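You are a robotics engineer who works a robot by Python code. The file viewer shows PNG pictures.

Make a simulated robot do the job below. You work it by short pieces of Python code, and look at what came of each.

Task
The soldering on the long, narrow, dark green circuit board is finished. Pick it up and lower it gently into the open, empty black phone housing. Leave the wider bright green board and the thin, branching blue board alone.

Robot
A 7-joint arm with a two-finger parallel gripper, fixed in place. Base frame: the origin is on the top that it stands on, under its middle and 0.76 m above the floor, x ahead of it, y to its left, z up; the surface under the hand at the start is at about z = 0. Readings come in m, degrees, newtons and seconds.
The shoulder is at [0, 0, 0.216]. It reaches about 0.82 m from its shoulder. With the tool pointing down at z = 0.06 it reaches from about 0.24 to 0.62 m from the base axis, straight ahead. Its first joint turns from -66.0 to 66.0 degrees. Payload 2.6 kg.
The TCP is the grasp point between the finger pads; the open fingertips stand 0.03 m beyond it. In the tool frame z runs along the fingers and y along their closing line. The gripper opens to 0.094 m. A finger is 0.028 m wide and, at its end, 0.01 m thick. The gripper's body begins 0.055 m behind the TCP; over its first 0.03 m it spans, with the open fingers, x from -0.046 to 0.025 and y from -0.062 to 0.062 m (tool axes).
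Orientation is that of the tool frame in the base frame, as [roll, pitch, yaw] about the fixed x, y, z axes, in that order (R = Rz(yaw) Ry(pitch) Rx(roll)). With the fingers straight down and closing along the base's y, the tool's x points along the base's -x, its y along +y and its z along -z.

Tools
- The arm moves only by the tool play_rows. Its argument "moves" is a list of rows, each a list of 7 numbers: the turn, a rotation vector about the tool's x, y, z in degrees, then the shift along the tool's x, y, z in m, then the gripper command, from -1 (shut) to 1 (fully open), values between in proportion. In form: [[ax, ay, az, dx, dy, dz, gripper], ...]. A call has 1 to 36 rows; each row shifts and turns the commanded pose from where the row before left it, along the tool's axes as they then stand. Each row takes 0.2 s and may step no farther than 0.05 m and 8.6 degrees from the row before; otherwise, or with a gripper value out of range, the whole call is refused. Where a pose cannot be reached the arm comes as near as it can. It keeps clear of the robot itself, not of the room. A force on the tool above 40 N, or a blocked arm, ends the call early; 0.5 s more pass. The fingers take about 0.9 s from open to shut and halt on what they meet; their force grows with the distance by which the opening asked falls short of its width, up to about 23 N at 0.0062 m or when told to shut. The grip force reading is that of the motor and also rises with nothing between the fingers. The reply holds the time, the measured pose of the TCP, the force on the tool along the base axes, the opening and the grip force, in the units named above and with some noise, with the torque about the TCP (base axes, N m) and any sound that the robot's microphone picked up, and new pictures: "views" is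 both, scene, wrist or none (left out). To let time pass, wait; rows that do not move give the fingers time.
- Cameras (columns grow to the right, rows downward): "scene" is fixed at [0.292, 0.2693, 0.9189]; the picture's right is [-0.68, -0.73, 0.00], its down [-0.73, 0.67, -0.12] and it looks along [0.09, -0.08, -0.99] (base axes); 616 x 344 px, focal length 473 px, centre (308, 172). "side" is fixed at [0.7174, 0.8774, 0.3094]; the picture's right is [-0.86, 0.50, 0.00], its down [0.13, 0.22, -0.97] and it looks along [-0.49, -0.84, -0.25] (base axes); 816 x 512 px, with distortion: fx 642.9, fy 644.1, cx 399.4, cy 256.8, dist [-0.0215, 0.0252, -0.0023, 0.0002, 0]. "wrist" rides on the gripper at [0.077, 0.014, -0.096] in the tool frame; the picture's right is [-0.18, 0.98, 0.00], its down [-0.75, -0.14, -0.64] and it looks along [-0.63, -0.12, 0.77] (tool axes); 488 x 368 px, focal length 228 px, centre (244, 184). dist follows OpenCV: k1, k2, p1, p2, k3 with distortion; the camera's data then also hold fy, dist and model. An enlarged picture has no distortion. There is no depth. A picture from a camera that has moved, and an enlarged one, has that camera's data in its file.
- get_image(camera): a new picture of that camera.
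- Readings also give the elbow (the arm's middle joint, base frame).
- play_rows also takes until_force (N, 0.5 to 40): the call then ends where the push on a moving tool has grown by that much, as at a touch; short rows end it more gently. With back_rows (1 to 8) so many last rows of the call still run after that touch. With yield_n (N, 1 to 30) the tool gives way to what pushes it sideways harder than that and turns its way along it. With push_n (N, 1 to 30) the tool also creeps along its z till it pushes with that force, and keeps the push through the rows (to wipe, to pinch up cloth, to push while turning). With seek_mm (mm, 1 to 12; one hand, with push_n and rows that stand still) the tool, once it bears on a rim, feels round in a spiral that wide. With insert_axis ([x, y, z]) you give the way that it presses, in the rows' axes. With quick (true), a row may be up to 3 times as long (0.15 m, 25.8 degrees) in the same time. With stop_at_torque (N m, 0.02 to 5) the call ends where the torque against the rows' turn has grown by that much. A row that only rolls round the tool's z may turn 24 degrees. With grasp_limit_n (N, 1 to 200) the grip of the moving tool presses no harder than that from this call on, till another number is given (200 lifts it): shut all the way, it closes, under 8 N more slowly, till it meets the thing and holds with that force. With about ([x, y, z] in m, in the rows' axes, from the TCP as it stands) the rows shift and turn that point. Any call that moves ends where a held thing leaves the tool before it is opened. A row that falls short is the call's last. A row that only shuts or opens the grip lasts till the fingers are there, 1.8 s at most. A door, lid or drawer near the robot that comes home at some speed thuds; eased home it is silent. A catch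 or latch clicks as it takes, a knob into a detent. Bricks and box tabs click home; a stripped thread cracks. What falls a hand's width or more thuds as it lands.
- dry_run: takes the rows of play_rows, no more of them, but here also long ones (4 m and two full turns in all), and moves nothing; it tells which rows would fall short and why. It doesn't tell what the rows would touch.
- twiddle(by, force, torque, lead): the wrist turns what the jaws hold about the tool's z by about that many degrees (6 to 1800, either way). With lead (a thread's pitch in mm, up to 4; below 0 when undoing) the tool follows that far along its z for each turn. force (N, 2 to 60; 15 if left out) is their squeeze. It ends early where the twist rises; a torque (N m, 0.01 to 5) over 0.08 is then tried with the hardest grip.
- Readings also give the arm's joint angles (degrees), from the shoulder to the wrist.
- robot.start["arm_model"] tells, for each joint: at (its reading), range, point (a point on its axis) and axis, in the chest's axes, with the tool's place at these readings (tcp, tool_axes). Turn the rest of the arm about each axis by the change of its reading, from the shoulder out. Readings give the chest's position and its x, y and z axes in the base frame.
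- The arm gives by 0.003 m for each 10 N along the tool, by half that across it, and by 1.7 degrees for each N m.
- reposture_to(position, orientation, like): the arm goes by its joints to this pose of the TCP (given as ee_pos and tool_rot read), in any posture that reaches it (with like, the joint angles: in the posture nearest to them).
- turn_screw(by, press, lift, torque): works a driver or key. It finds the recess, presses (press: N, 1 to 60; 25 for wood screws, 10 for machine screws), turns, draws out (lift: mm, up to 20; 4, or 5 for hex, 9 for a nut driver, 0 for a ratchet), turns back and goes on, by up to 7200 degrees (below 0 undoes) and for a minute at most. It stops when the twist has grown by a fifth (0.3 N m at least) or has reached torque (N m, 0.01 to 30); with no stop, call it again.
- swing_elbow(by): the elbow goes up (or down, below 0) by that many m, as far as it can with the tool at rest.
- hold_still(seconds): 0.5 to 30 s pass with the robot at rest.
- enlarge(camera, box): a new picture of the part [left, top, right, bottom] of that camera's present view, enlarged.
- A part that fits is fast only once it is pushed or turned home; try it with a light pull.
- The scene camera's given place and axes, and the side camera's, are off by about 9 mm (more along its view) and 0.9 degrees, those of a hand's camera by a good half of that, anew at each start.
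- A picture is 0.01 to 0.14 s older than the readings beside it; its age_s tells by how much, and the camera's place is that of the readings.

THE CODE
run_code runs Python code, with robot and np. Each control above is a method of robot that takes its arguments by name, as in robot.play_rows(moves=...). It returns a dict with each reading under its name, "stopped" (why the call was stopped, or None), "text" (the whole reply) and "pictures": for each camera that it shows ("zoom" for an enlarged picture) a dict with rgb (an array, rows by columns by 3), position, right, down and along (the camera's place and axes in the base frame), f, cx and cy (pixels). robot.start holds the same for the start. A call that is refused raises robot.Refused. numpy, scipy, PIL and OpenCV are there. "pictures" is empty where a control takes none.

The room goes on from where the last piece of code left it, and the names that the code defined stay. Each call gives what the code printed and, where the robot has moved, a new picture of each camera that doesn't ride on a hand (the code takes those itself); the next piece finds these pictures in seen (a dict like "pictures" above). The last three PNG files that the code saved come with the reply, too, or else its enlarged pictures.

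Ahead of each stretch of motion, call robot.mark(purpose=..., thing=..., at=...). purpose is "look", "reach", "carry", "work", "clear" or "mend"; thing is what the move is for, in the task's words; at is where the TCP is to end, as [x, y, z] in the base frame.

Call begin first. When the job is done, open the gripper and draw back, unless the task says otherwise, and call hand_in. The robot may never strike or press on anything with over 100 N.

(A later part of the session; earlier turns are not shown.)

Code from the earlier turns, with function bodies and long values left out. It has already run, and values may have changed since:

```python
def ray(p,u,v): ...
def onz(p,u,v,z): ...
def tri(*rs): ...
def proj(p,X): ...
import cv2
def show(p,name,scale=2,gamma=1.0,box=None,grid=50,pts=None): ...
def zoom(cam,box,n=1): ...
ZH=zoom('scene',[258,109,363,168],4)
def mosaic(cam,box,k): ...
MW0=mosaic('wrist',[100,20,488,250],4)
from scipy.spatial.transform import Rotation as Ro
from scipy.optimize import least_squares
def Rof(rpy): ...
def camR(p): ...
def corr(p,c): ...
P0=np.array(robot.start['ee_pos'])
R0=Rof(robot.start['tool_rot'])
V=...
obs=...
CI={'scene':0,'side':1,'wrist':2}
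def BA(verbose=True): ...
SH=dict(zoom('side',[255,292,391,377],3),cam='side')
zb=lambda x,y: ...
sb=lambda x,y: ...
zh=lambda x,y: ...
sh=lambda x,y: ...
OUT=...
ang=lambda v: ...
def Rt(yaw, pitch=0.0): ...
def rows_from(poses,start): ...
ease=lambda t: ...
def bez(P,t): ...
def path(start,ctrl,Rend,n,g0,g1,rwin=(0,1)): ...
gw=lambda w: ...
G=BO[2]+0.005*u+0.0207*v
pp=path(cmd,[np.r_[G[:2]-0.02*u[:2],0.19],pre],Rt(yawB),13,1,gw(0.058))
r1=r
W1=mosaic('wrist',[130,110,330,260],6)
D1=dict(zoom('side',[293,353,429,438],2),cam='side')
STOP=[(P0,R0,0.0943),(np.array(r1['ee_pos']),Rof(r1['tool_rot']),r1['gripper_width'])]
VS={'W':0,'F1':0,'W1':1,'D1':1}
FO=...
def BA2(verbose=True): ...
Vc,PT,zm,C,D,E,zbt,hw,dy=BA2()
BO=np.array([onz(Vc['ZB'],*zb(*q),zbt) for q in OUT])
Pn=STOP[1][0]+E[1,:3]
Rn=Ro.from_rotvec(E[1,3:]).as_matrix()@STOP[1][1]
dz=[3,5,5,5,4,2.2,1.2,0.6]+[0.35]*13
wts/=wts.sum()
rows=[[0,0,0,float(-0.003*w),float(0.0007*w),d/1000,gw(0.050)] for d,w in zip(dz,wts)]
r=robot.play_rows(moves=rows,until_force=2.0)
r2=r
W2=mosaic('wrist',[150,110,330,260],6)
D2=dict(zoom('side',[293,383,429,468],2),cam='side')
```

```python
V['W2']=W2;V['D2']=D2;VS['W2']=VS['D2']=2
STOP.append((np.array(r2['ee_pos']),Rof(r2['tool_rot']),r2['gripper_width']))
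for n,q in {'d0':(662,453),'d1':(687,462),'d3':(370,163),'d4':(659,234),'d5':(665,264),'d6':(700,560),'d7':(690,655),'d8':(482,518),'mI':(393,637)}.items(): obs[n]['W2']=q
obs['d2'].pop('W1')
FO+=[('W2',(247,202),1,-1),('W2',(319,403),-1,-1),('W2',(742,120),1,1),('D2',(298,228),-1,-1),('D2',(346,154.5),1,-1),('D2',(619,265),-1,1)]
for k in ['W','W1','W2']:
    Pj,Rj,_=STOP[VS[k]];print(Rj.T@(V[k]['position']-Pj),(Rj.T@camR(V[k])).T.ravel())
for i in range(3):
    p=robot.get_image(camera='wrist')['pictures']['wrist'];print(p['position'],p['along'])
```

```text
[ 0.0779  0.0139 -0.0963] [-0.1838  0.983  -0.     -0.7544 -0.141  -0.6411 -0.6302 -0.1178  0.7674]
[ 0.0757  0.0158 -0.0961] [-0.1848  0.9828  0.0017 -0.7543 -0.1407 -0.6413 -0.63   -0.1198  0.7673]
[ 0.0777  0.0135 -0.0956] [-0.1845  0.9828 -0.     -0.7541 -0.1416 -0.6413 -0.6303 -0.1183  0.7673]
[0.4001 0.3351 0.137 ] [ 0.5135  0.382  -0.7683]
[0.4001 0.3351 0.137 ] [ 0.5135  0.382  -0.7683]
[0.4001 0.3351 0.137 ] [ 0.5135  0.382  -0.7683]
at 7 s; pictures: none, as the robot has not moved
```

```python
Rtc=R0.T@camR(MW0);ptc=np.array([0.0772,0.0143,-0.096])
def toolpose(p):
    R=camR(p)@Rtc.T;return p['position']-R@ptc,R
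for k in ['W','W1','W2']:
    j=VS[k];STOP[j]=toolpose(V[k])+(STOP[j][2],);print(STOP[j][0],Ro.from_matrix(STOP[j][1]).as_euler('xyz',degrees=True))
STOP[1]=STOP[1][:2]+(0.058,);STOP[2]=STOP[2][:2]+(0.050,);STOP[0]=STOP[0][:2]+(0.094,)
Vc,PT,zm,C,D,E,zbt,hw,dy=BA2()
BO=np.array([onz(Vc['ZB'],*zb(*q),zbt) for q in OUT])
Pn=STOP[2][0]+E[2,:3];Rn=Ro.from_rotvec(E[2,3:]).as_matrix()@STOP[2][1]
print(Pn,'gap',Pn[2]-0.03-zm)
print((BO-Pn)@Rn*1000)
```

```text
[0.2696 0.3398 0.2411] [180.   0. 180.]
[0.4617 0.3793 0.0679] [-179.9011   -0.1047 -132.7579]
[0.4629 0.382  0.0409] [-179.9978   -0.0835 -132.7423]
cost 56.70348875231919 zmat 0.009959717881508373 0.0004850387869955076 zd,hw,dy (np.float64(0.011475796728595984), np.float64(0.0003849191087336769), np.float64(0.0007065104041328461))
[[ 0.003   0.0031  0.0031]
 [-0.0023 -0.0008  0.0054]
 [ 0.0037 -0.0013 -0.0013]] [[-0.6789 -0.4743  0.255 ]
 [ 0.252  -0.1384  0.1171]
 [ 0.1874  0.6975 -0.2353]]
E [[ 0.0001  0.0002  0.0002]
 [-0.0001 -0.0008  0.0004]
 [ 0.0001  0.0006 -0.0006]] [[ 0.0106  0.0118 -0.0532]
 [-0.0107  0.0637  0.0442]
 [ 0.0662 -0.0215  0.0773]]
mA [0.3543 0.5061 0.01  ] [('W', [0.1, -0.4]), ('S', [0.6, 0.0]), ('D', [-0.3, 0.7])]
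mB [0.3963 0.5514 0.0099] [('W', [-0.5, 1.1]), ('S', [-0.2, 1.1]), ('D', [0.2, -0.3])]
mC [0.3947 0.5606 0.01  ] [('W', [0.2, -0.4]), ('S', [0.1, 0.4]), ('D', [-0.4, 0.1])]
mD [0.3439 0.5552 0.01  ] [('W', [0.2, -0.6]), ('S', [-0.2, -0.5]), ('D', [-0.2, 0.0])]
mE [0.3739 0.5364 0.01  ] [('W', [-0.0, -0.1]), ('S', [-0.1, -1.4]), ('D', [0.5, 0.0])]
mF [0.4961 0.3325 0.0099] [('W', [-1.4, 2.1]), ('S', [-0.0, 0.5]), ('D', [0.0, -1.0]), ('W1', [0.4, 0.2])]
mG [0.3028 0.512  0.0099] [('W', [1.5, -0.1]), ('S', [-0.0, -0.8]), ('D', [-0.3, -1.1])]
mH [0.5149 0.7155 0.01  ] [('W', [-2.6, -0.6]), ('S', [-1.3, 1.6])]
bend1 [0.4637 0.3553 0.011 ] [('W', [-0.3, 0.9]), ('S', [-0.2, 0.3]), ('D', [0.3, 0.2]), ('W1', [-0.0, -0.1])]
probe [0.2859 0.1715 0.0085] [('W', [-0.4, 1.0]), ('S', [0.1, -0.1]), ('D', [0.9, 0.5])]
usb1 [0.2709 0.2167 0.005 ] [('W', [-0.2, -0.4]), ('S', [-0.4, 2.3]), ('D', [-1.8, -0.1])]
usb2 [0.4523 0.2213 0.0115] [('W', [0.2, 0.6]), ('S', [0.6, 0.2]), ('D', [0.0, 0.2])]
sheet [0.4716 0.1597 0.0086] [('W', [-0.6, -0.2]), ('S', [-0.7, 0.1])]
iron [0.5229 0.5961 0.0207] [('W', [0.5, -0.2]), ('S', [0.2, -0.6])]
knob [0.3447 0.3451 0.0479] [('W', [-0.9, 0.6]), ('S', [-0.4, 0.4]), ('D', [0.5, 0.3])]
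jack [0.3132 0.4083 0.0364] [('W', [0.2, 0.6]), ('S', [0.6, -0.7]), ('D', [0.7, 0.1])]
sd [0.4182 0.0665 0.0067] [('W', [2.6, -3.3]), ('S', [0.7, -1.2]), ('D', [-0.3, -1.5])]
wire [0.4689 0.6506 0.0117] [('W', [0.9, -0.5]), ('S', [0.2, -1.5])]
d0 [0.4725 0.4113 0.0114] [('ZB', [-0.1, 0.0]), ('SB', [0.2, -0.3]), ('W1', [-0.2, 0.4]), ('W2', [-0.3, 0.1])]
d1 [0.4718 0.4147 0.0114] [('ZB', [0.0, -0.3]), ('SB', [0.1, -0.3]), ('W1', [0.1, 0.2]), ('W2', [0.2, 0.5])]
d2 [0.5043 0.444  0.0114] [('ZB', [-0.3, 0.1]), ('SB', [-0.0, -0.3])]
d3 [0.4608 0.3628 0.0116] [('ZB', [-0.0, 0.2]), ('SB', [0.2, 0.4]), ('W1', [-0.2, -0.4]), ('W2', [-0.6, 0.2])]
d4 [0.4494 0.3915 0.0115] [('ZB', [-0.0, -0.3]), ('SB', [0.0, 0.2]), ('W1', [-0.0, -0.0]), ('W2', [0.2, -0.4])]
d5 [0.4519 0.3944 0.0115] [('ZB', [0.2, -0.3]), ('SB', [0.2, 0.3]), ('W1', [-0.7, 0.2]), ('W2', [0.5, -0.2])]
d6 [0.4832 0.4266 0.0115] [('ZB', [0.2, -0.1]), ('SB', [-0.1, 0.1]), ('W1', [0.4, -0.0]), ('W2', [-0.0, -0.0])]
d7 [0.4978 0.4374 0.0115] [('ZB', [0.0, 0.2]), ('SB', [-0.2, -0.0]), ('W1', [0.6, -0.1]), ('W2', [-0.1, -0.0])]
d8 [0.494  0.4001 0.0115] [('ZB', [0.1, 0.0]), ('SB', [-0.2, 0.0]), ('W1', [0.3, -0.1]), ('W2', [0.2, -0.1])]
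mI [0.5204 0.4039 0.01  ] [('ZB', [-0.0, 0.5]), ('SB', [-0.2, 0.1]), ('W1', [-0.5, -0.6]), ('W2', [0.1, -0.0])]
[[0.1, 0.0], [-0.1, 0.7], [-0.2, 0.0], [0.1, -0.0], [-0.3, -0.0], [-0.2, -0.0], [-0.2, -0.3], [0.2, 0.0], [-0.1, 0.0], [-0.0, 0.1], [0.4, 0.1], [0.1, -0.1], [0.3, -0.4], [-0.2, 0.1], [0.0, 0.2], [0.2, -0.8], [-0.2, -0.0]]
[0.463  0.3825 0.0403] gap 0.00032928150331906075
[[ 19.6533 -19.0503  28.8112]
 [  9.4932 -19.5107  28.8074]
 [  7.8007 -22.2911  28.8055]
 [-73.6226 -22.488   28.7767]
 [-76.3469 -20.7546  28.7765]
 [-77.5114 -11.3191  28.7805]
 [-82.3383 -11.445   28.7788]
 [-84.4449  -2.9554  28.782 ]
 [-84.364    3.1784  28.7849]
 [-81.5397  12.0685  28.7901]
 [-78.4605  12.3884  28.7913]
 [-78.3742  15.3432  28.7927]
 [  3.8747  19.1779  28.8236]
 [  8.482   14.4177  28.823 ]
 [  8.724   16.454   28.824 ]
 [ 14.8544  16.6855  28.8263]
 [ 18.412   15.7862  28.8271]]
at 7 s; pictures: none, as the robot has not moved
```

```python
robot.mark(purpose='reach',thing='long, narrow, dark green circuit board',at=[0.464,0.381,0.040])
r=robot.play_rows(moves=[[0,0,0,0,-0.0014,0.0004,gw(0.050)],[0,0,0,0,0,0.0004,gw(0.050)],[0,0,0,0,0,0,-1],[0,0,0,0,0,0,-1],[0,0,0,0,0,0,-1]],grasp_limit_n=7);print(r['text']);r3=r
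W3=mosaic('wrist',[170,110,290,260],6)
D3=dict(zoom('side',[293,383,429,468],1),cam='side')
print(toolpose(W3)[0])
show(W3,'a.png',1,grid=100);show(D3,'b.png',2,0.8)
```

```text
clock: 9.1
ee_pos: [0.4631, 0.3807, 0.0397]
tool_rot: [180.0, 0.0, -132.7]
force: [-0.3, -1.0, 2.7]
mean force: [-0.16, 0.17, 2.99]
wrist_torque: [-0.01, -0.01, -0.02]
gripper_width: 0.041
grip_force: 6.2
joint angles: [-36.6, 67.6, 8.1, 40.6, -32.8, 85.8, -30.1]
elbow: [0.2355, 0.1843, 0.3062]
joints allow a turn about the tool's z of: [220.0, -150.0]
chest position: [0.001, -0.0003, 0.2168]
chest axes: [[1.0, 0.0, 0.0], [0.0, 1.0, 0.0], [0.0, 0.0, 1.0]]
[0.4637 0.3816 0.0407]
at 9 s; pictures: scene, side, a.png, b.png
```

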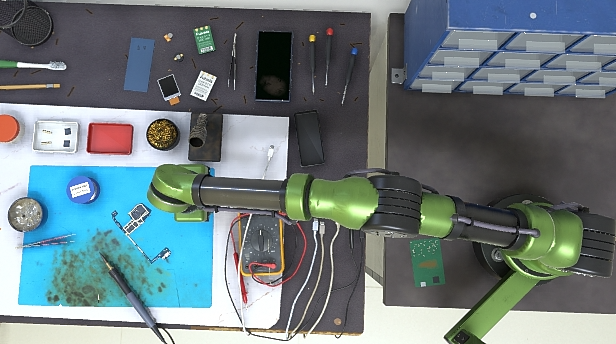

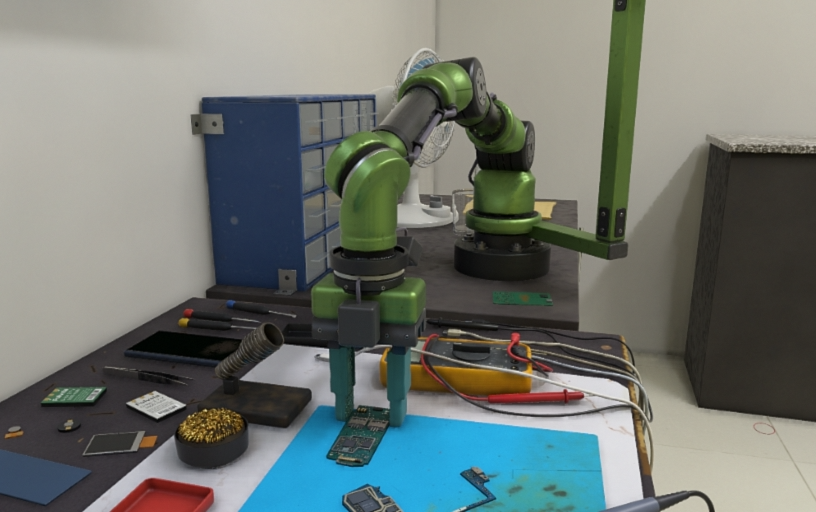

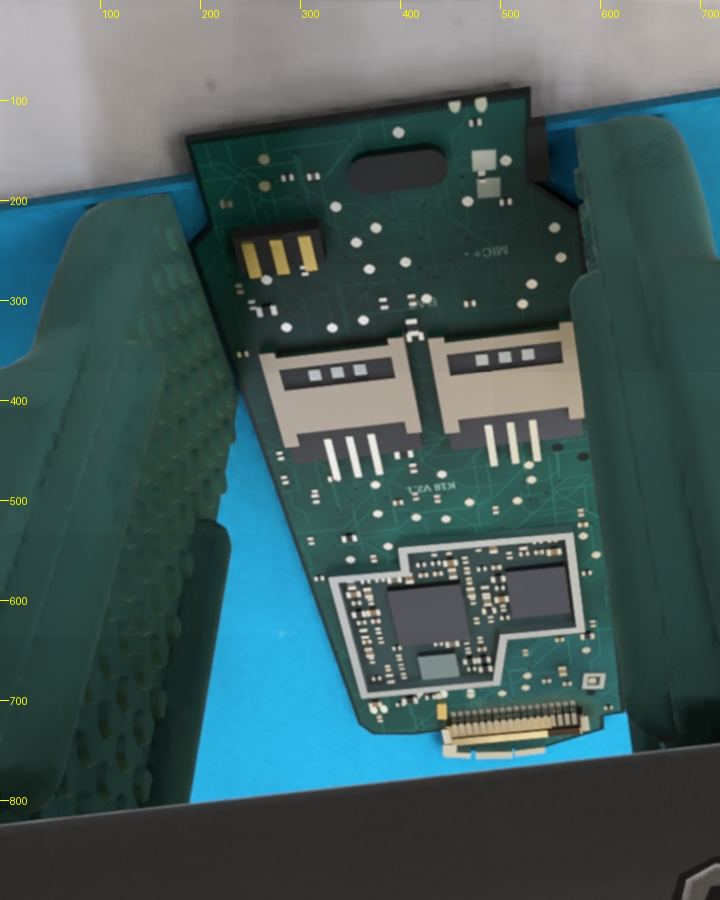

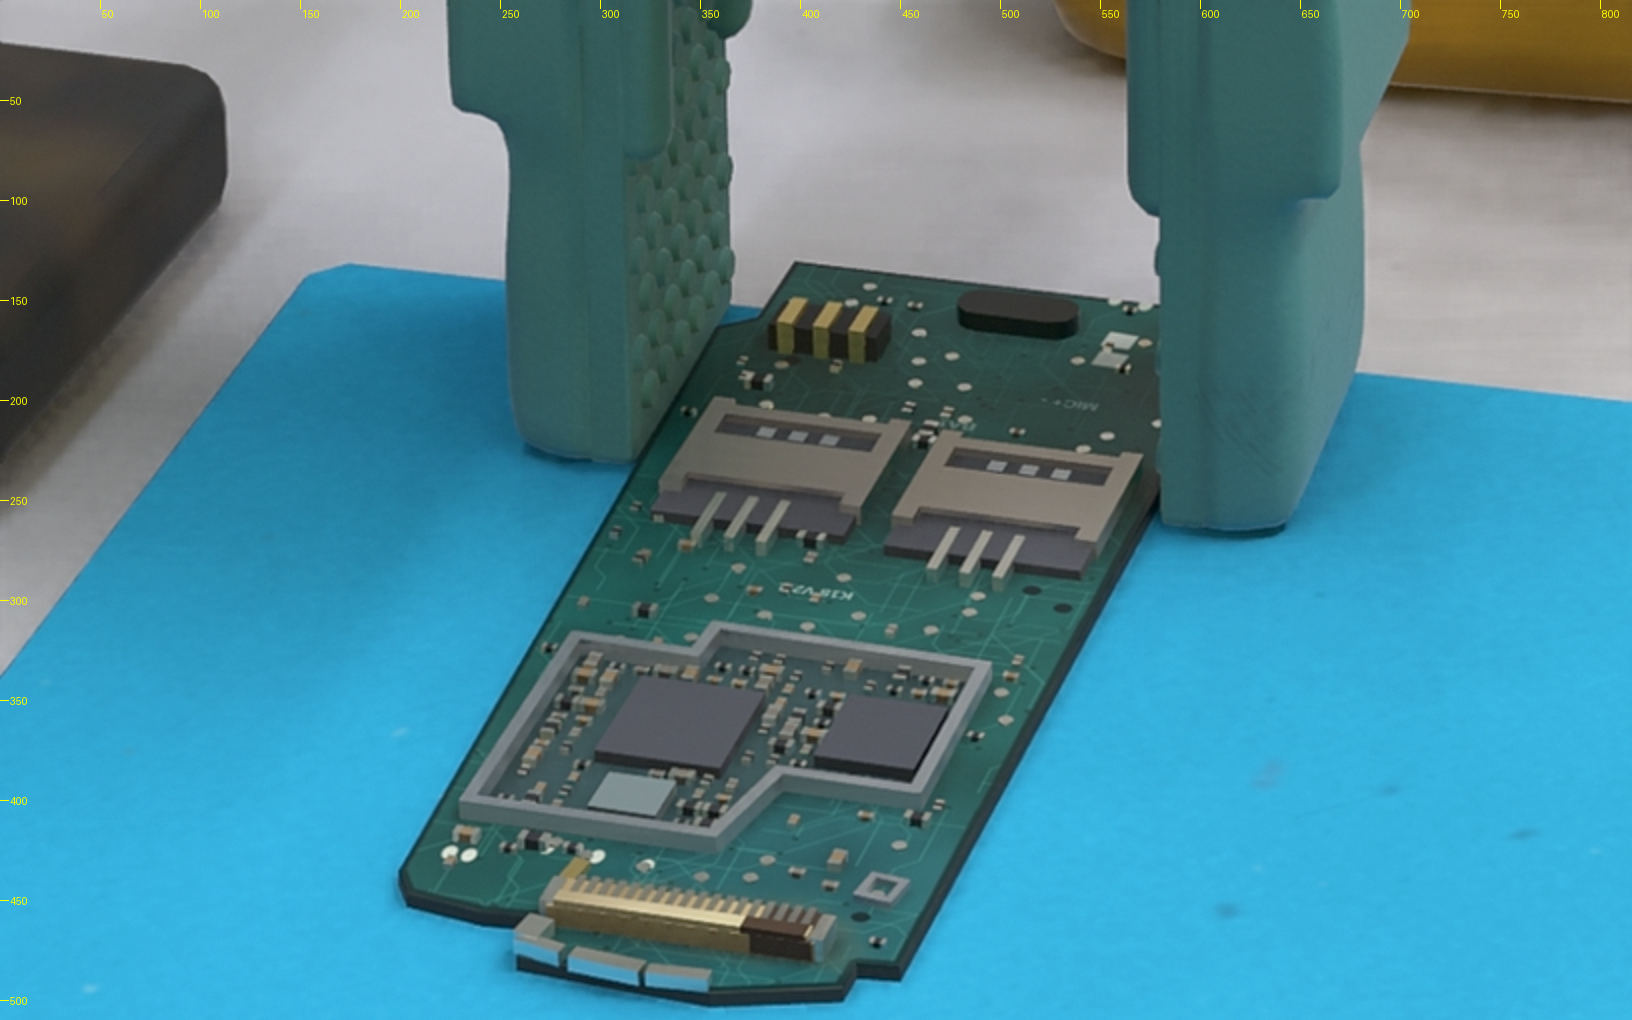

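```python
def rrect(cx,cy,yaw,L,Wd,rad,z,n=6,m=8):
    pts=[]
    cs=[(1,1),(-1,1),(-1,-1),(1,-1)]
    for k,(sx,sy) in enumerate(cs):
        arc=[np.array([sx*(L/2-rad)+rad*np.cos(a),sy*(Wd/2-rad)+rad*np.sin(a)]) for a in np.linspace(k*np.pi/2,(k+1)*np.pi/2,n)]
        pts.append(arc)
    o=[]
    for k in range(4):
        o+=pts[k];a,b=pts[k][-1],pts[(k+1)%4][0]
        o+=[a+(b-a)*t for t in np.linspace(0,1,m)[1:-1]]
    o=np.array(o);c,s=np.cos(np.radians(yaw)),np.sin(np.radians(yaw))
    return np.c_[cx+c*o[:,0]-s*o[:,1],cy+s*o[:,0]+c*o[:,1],np.full(len(o),z)]
def sdf(X,cx,cy,yaw,L,Wd,rad):
    c,s=np.cos(np.radians(yaw)),np.sin(np.radians(yaw));X=np.atleast_2d(X)
    a=np.abs(np.c_[c*(X[:,0]-cx)+s*(X[:,1]-cy),-s*(X[:,0]-cx)+c*(X[:,1]-cy)])-[L/2-rad,Wd/2-rad]
    return np.linalg.norm(np.maximum(a,0),axis=1)+np.minimum(a.max(1),0)-rad
HO=[('ZH',zh(*q),0) for q in [(195,110),(316,975),(594,55),(718,925),(225,63),(555,17),(350,1000),(695,952),(201,75),(583,25),(328,994),(713,945)]]
HO+=[('ZH',zh(*q),1) for q in [(182,110),(303,975),(607,55),(731,920),(225,51),(550,5)]]
HO+=[('SH',sh(*q),1) for q in [(230,69),(1325,96),(1385,118),(140,107),(80,188)]]+[('SH',sh(*q),0) for q in [(150,267),(1250,297),(1366,125),(1318,275)]]
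def fitH(x0=[0.413,0.159,-35,0.107,0.044,0.003,0.0145,0.0013]):
    def res(x):
        return np.array([(sdf(onz(Vc[v],*q,x[6]),*x[:6])[0]-o*x[7])/(0.0002 if v!='SH' else 0.0005) for v,q,o in HO])
    s=least_squares(res,x0,x_scale=[1e-3,1e-3,1,1e-3,1e-3,1e-3,1e-3,1e-3]);print(s.x*[1e3,1e3,1,1e3,1e3,1e3,1e3,1e3],np.round(s.fun,1));return s.x
H=fitH()
show(ZH,'a.png',3,0.6,box=(150,0,470,344),pts=[proj(Vc['ZH'],q) for q in rrect(*H[:7])])
show(SH,'b.png',2.5,0.55,box=(130,160,730,370),pts=[proj(Vc['SH'],q) for q in np.r_[rrect(*H[:7]),rrect(*H[:6],H[6]-0.011)]])
```

```text
[413.7382 159.1363 -34.9222 106.0635  44.8602   3.4591  13.9021   1.3839] [-0.1 -0.1 -0.1 -0.9  0.1  0.1 -0.2  0.1 -0.5 -0.  -0.2  1.5  0.1  0.
  0.2 -0.8 -0.1  0.3 -0.   1.4 -0.9 -0.1  0.2  1.2  0.3 -1.1  0.2]
at 9 s; pictures: a.png, b.png
```

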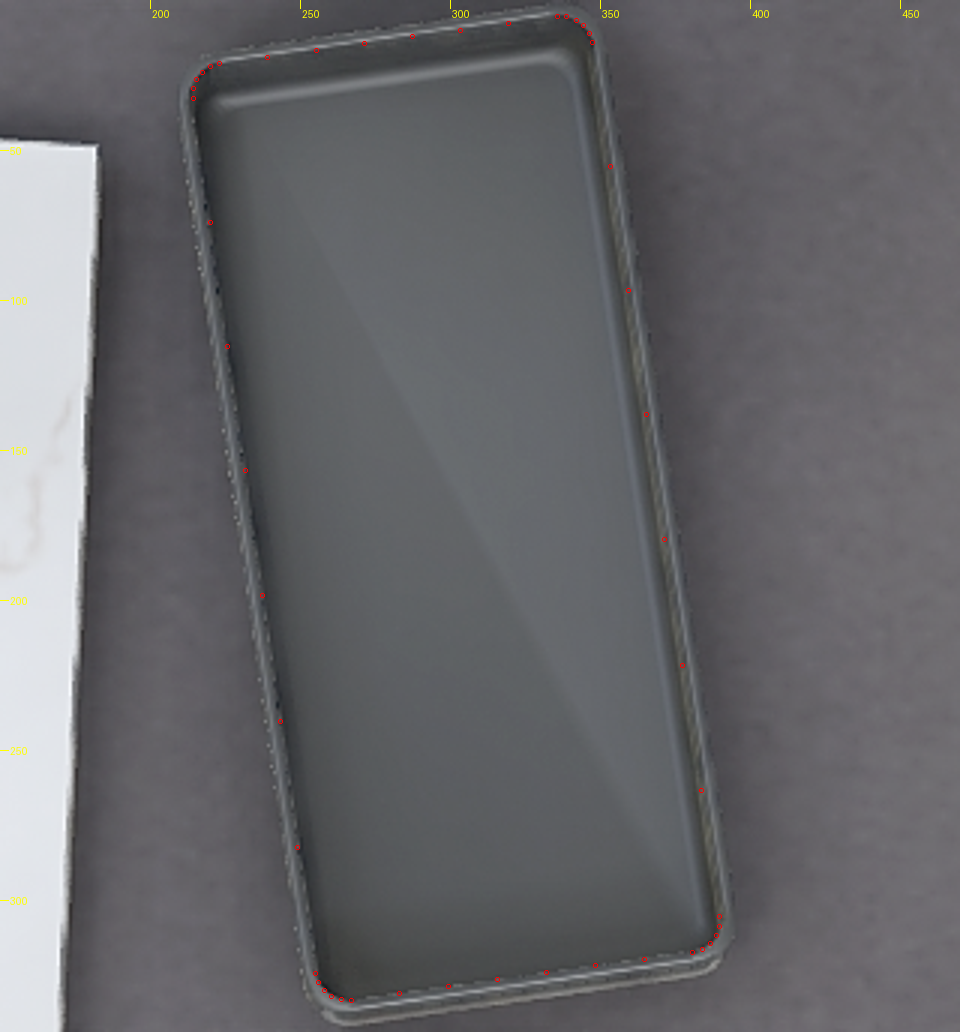

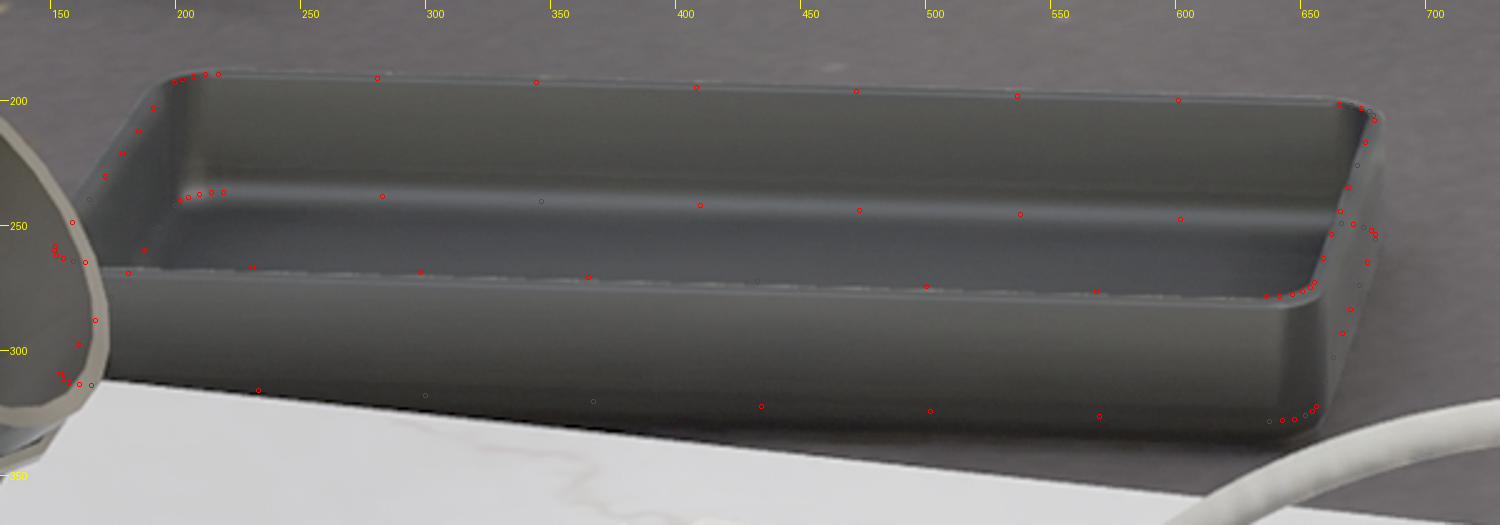

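```python
robot.mark(purpose='carry',thing='long, narrow, dark green circuit board',at=[0.393,0.174,0.047])
r=robot.play_rows(moves=[[0,0,0,0,0,-d,-1] for d in (0.002,0.004,0.004,0.002)]);print(r['text']);r4=r
W4=dict(zoom('wrist',[155,118,318,241],1),cam='wrist')
D4=dict(zoom('side',[293,383,429,468],1),cam='side')
print(toolpose(W4)[0])
show(W4,'a.png',2,grid=50);show(D4,'b.png',2,0.8)
```

```text
clock: 10.2
ee_pos: [0.4625, 0.3805, 0.0506]
tool_rot: [180.0, 0.0, -132.7]
force: [-0.7, -0.2, -0.2]
wrist_torque: [0.0, 0.02, 0.02]
gripper_width: 0.0408
grip_force: 7.1
joint angles: [-36.6, 66.5, 8.0, 40.5, -33.1, 87.2, -30.8]
elbow: [0.2357, 0.1806, 0.3133]
joints allow a turn about the tool's z of: [220.0, -150.0]
chest position: [0.001, -0.0003, 0.2168]
chest axes: [[1.0, 0.0, 0.0], [0.0, 1.0, 0.0], [0.0, 0.0, 1.0]]
[0.4632 0.3805 0.0524]
at 10 s; pictures: scene, side, a.png, b.png
```

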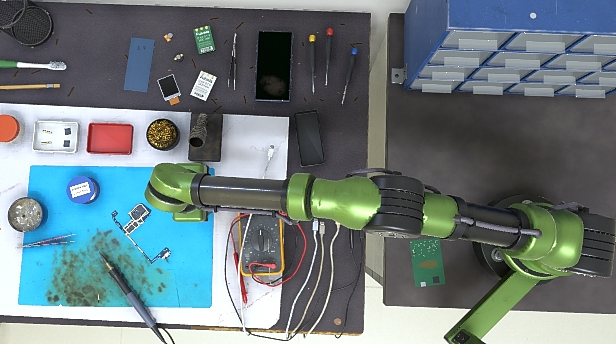

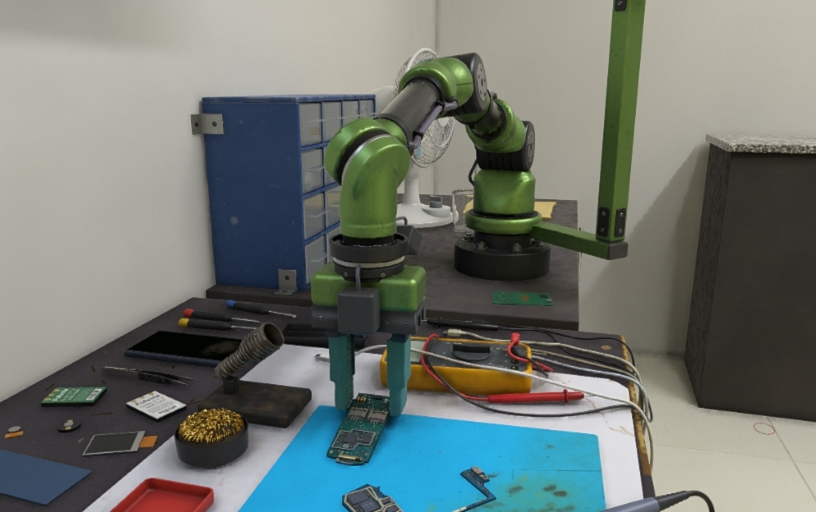

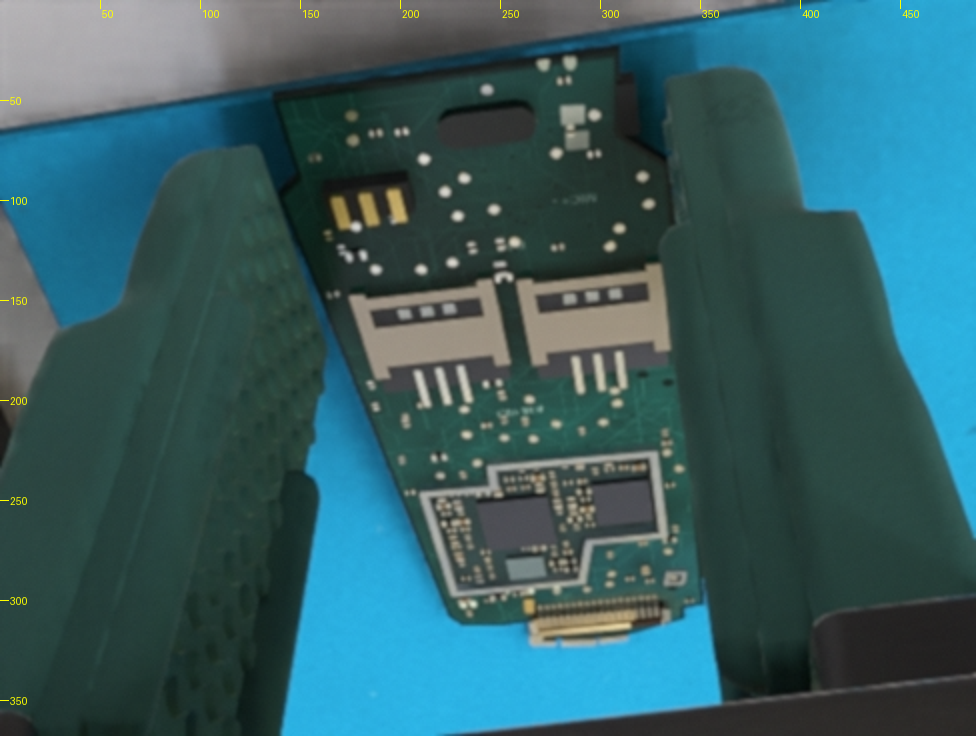

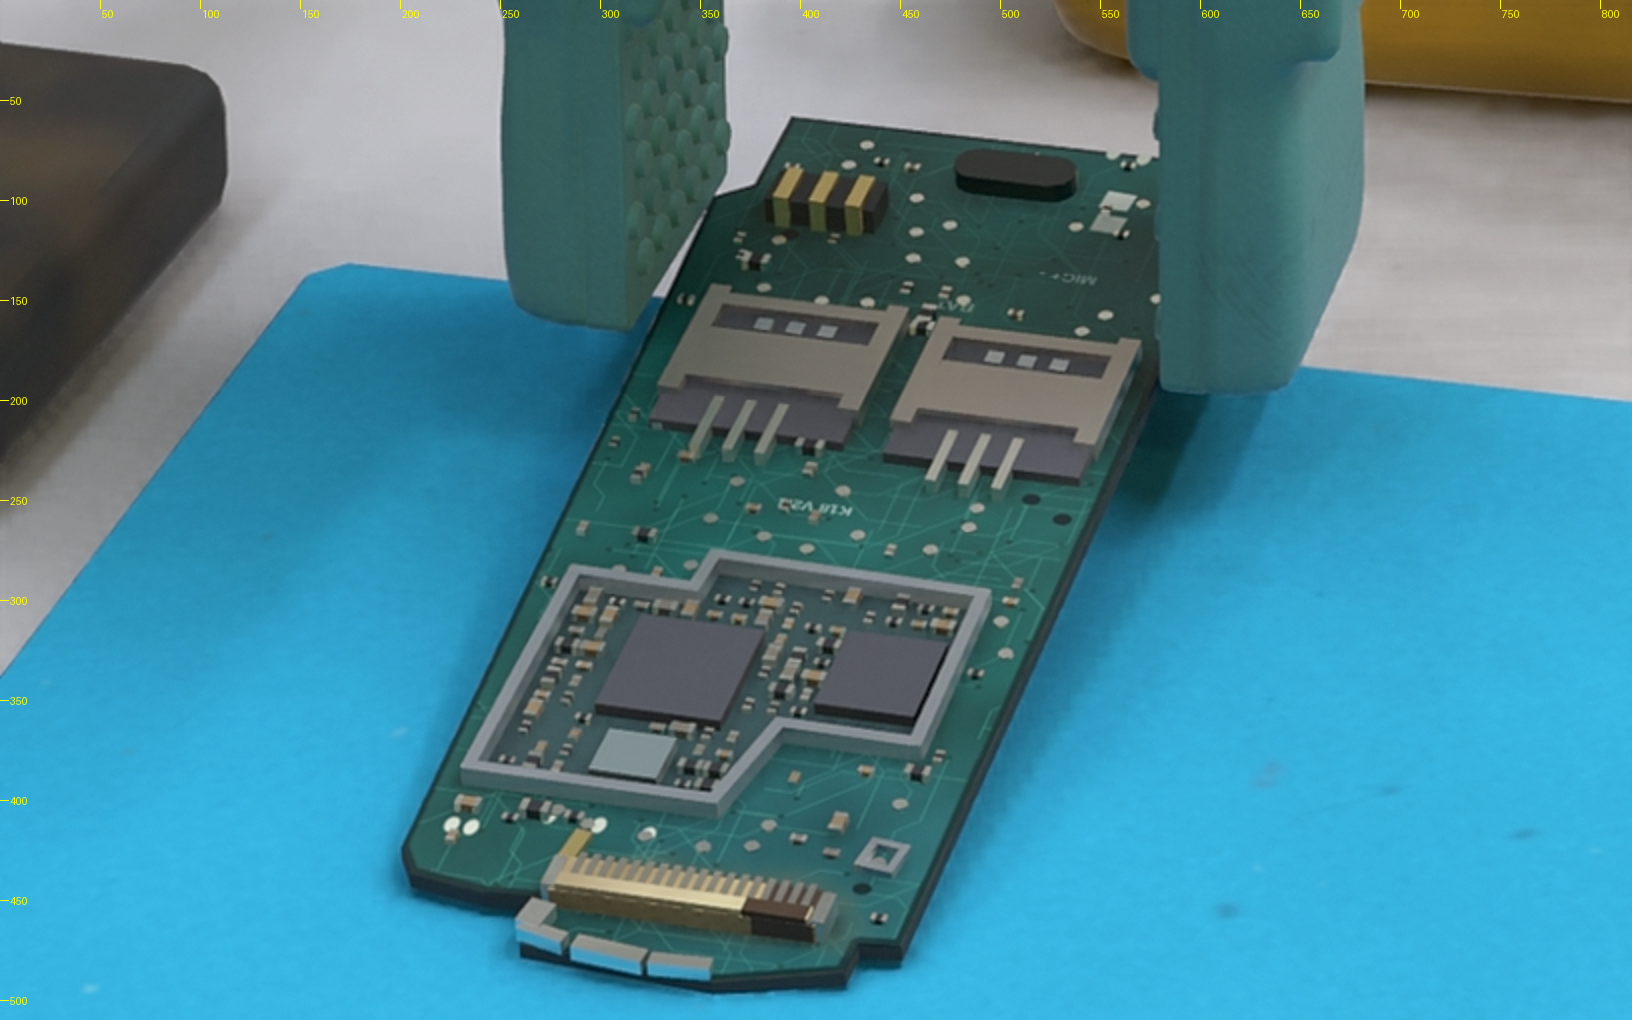

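```python
D4b=dict(zoom('side',[293,383,429,468],1),cam='side')
print('change',np.abs(D4b['rgb'].astype(float)-D4['rgb']).mean(), cv2.phaseCorrelate(D4['rgb'][380:500,200:470,1].astype(float),D4b['rgb'][380:500,200:470,1].astype(float)))
cc=lambda p:corr(p,C[CI[p['cam']]])
Bc=BO.mean(0)
def fitB(o,x0=np.zeros(6)):
    def T(x,X):return Bc+x[:3]+Ro.from_rotvec(x[3:]).apply(X-Bc)
    s=least_squares(lambda x:np.concatenate([proj(p,T(x,PT[n]))-q for p,n,q in o]),x0,x_scale=[1e-3]*3+[1e-2]*3)
    print(np.round(s.fun,1));return s.x,T(s.x,BO)
p=cc(D4)
x,B4=fitB([(p,n,np.array(q)/2) for n,q in {'d0':(1031,499),'d1':(1062,519),'d2':(862,888),'d3':(867,145),'d6':(1005,653),'d7':(900,803),'d8':(710,517),'bend1':(792,117)}.items()])
print(x[:3]*1000,np.degrees(x[3:]));print(((B4-BO)@Rn*1000).round(1))
b=((BO-Pn)@Rn*1000)[:,:2].astype(np.float32);m=cv2.moments(b);print('centroid',m['m10']/m['m00'],m['m01']/m['m00'],m['m00'])
show(D4b,'a.png',5,0.8,box=(240,40,440,200),grid=20);show(D4b,'b.png',5,0.8,box=(500,80,700,240),grid=20)
```

```text
change 0.7994737600922722 ((-0.002658284672378386, 0.0009335280136326674), 0.9822823993474405)
[ 0.  -0.1 -0.2  0.1 -0.  -0.1 -0.4 -0.4  0.3 -0.   0.1  0.2 -0.1 -0.2
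  0.4  0.4]
[-0.9626 -0.1114  6.183 ] [-5.2596  4.7561  0.598 ]
[[  0.1   0.1 -13.2]
 [  0.2   0.2 -11.9]
 [  0.2   0.2 -11.7]
 [  0.8   1.   -1.6]
 [  0.8   1.   -1.3]
 [  0.9   1.1  -1.2]
 [  1.    1.1  -0.6]
 [  1.1   1.1  -0.3]
 [  1.1   1.1  -0.3]
 [  1.2   1.1  -0.7]
 [  1.2   1.1  -1. ]
 [  1.2   1.1  -1. ]
 [  0.6   0.2 -11.2]
 [  0.5   0.2 -11.8]
 [  0.6   0.2 -11.8]
 [  0.5   0.1 -12.6]
 [  0.5   0.1 -13. ]]
centroid -30.977083051073794 -2.3316727024920323 3920.4795824635034
at 10 s; pictures: a.png, b.png
```

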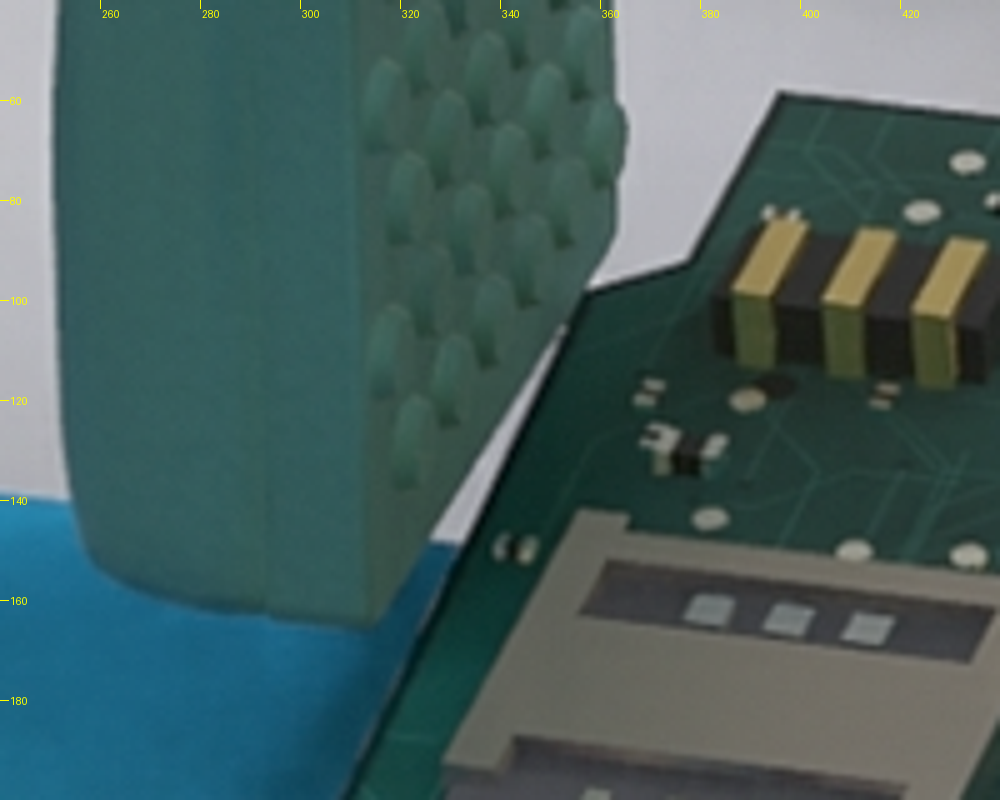

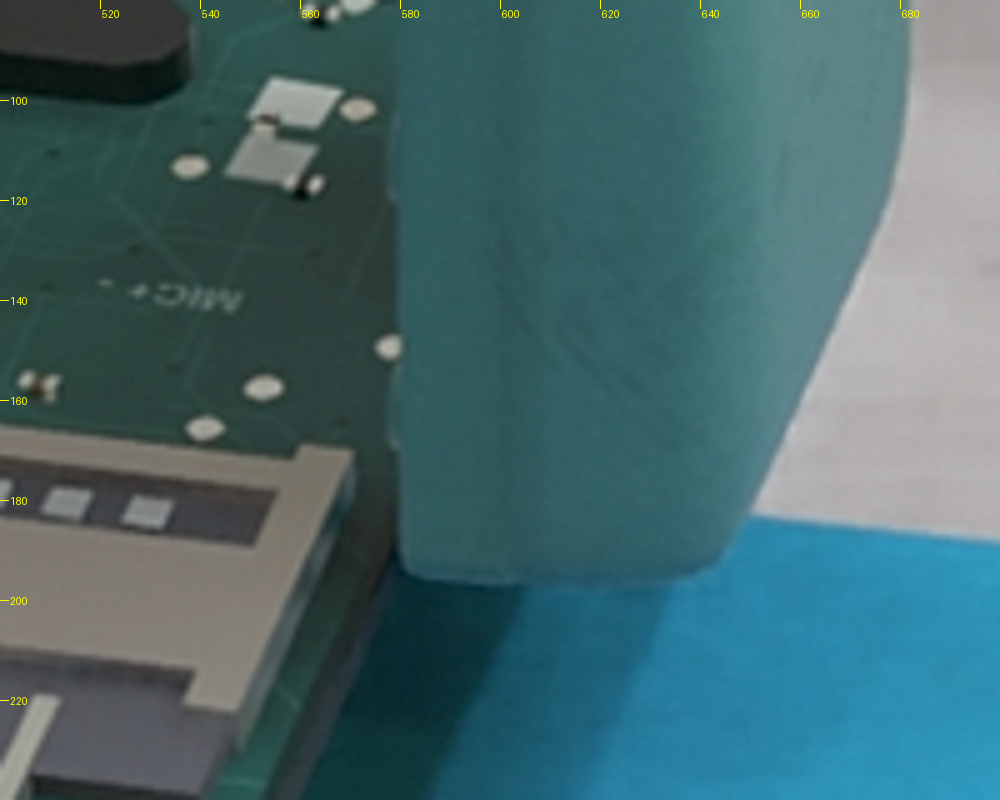

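```python
g50=gw(0.050)
rows=[[0,0,0,0,0,d,-1] for d in (0.002,0.004,0.0035,0.0015)]+[[0,0,0,0,0,0,g50]]
rows+=[[0,0,a,-dx/1000,dy_/1000,d/1000,g50] for a,dx,dy_,d in [(0,2,0,-2.5),(-0.1,8,-0.1,-1.5),(-0.15,12,-0.2,0),(-0.15,12,-0.2,0),(-0.1,8,-0.1,1.2),(0,2,0,1.5),(0,0,0,1.0),(0,0,0,0.6),(0,0,0,0.3),(0,0,0,0),(0,0,0,0)]]
d=robot.dry_run(moves=rows)['text'];print(d)
if d.startswith('every row is in reach'):
    robot.mark(purpose='mend',thing='long, narrow, dark green circuit board',at=[0.4935,0.413,0.040])
    r=robot.play_rows(moves=rows);print(r['text']);r5=r
    W5=mosaic('wrist',[160,40,310,230],6)
    D5=dict(zoom('side',[285,390,421,475],1),cam='side')
    print(toolpose(W5)[0])
    show(W5,'a.png',1,grid=100);show(D5,'b.png',2,0.8)
```

```text
would fall short: row 9, 10 (row 9: the arm is stretched; short by 0.013 m and 0.0 degrees; no clear posture reaches the last pose from here; it does with the tool turned by [22.0, -20.0, 0.0] degrees about the base axes)
at 10 s; pictures: scene, side
```

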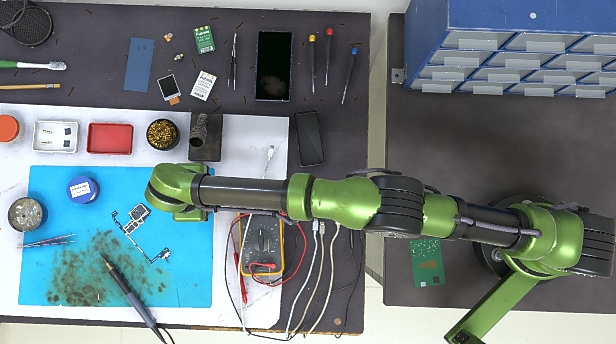

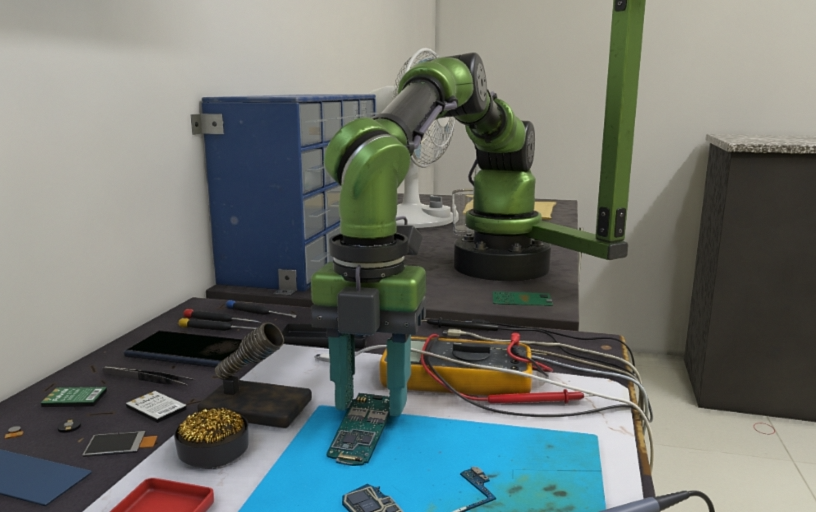

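```python
robot.mark(purpose='mend',thing='long, narrow, dark green circuit board',at=[0.445,0.361,0.056])
rows=[[0,0,0,0,0,0,-1]]*3+[[0,0,0,0.027*w,0,-0.004*w,-1] for w in (0.08,0.18,0.24,0.24,0.18,0.08)]
r=robot.play_rows(moves=rows,grasp_limit_n=18);print(r['text']);r5=r
D5=dict(zoom('side',[293,373,429,458],1),cam='side')
W5=dict(zoom('wrist',[155,118,318,241],1),cam='wrist')
print(toolpose(W5)[0])
show(W5,'a.png',2,grid=50);show(D5,'b.png',2,0.8)
```

```text
clock: 12.3
ee_pos: [0.4456, 0.362, 0.0558]
tool_rot: [180.0, 0.0, -132.7]
force: [0.8, 0.7, -0.1]
wrist_torque: [-0.02, 0.0, 0.0]
gripper_width: 0.0408
grip_force: 17.2
joint angles: [-34.9, 58.5, 9.0, 55.5, -30.6, 78.5, -26.6]
elbow: [0.2268, 0.1634, 0.3519]
joints allow a turn about the tool's z of: [230.0, -150.0]
chest position: [0.001, -0.0003, 0.2168]
chest axes: [[1.0, 0.0, 0.0], [0.0, 1.0, 0.0], [0.0, 0.0, 1.0]]
[0.4453 0.3614 0.0558]
at 12 s; pictures: scene, side, a.png, b.png
```

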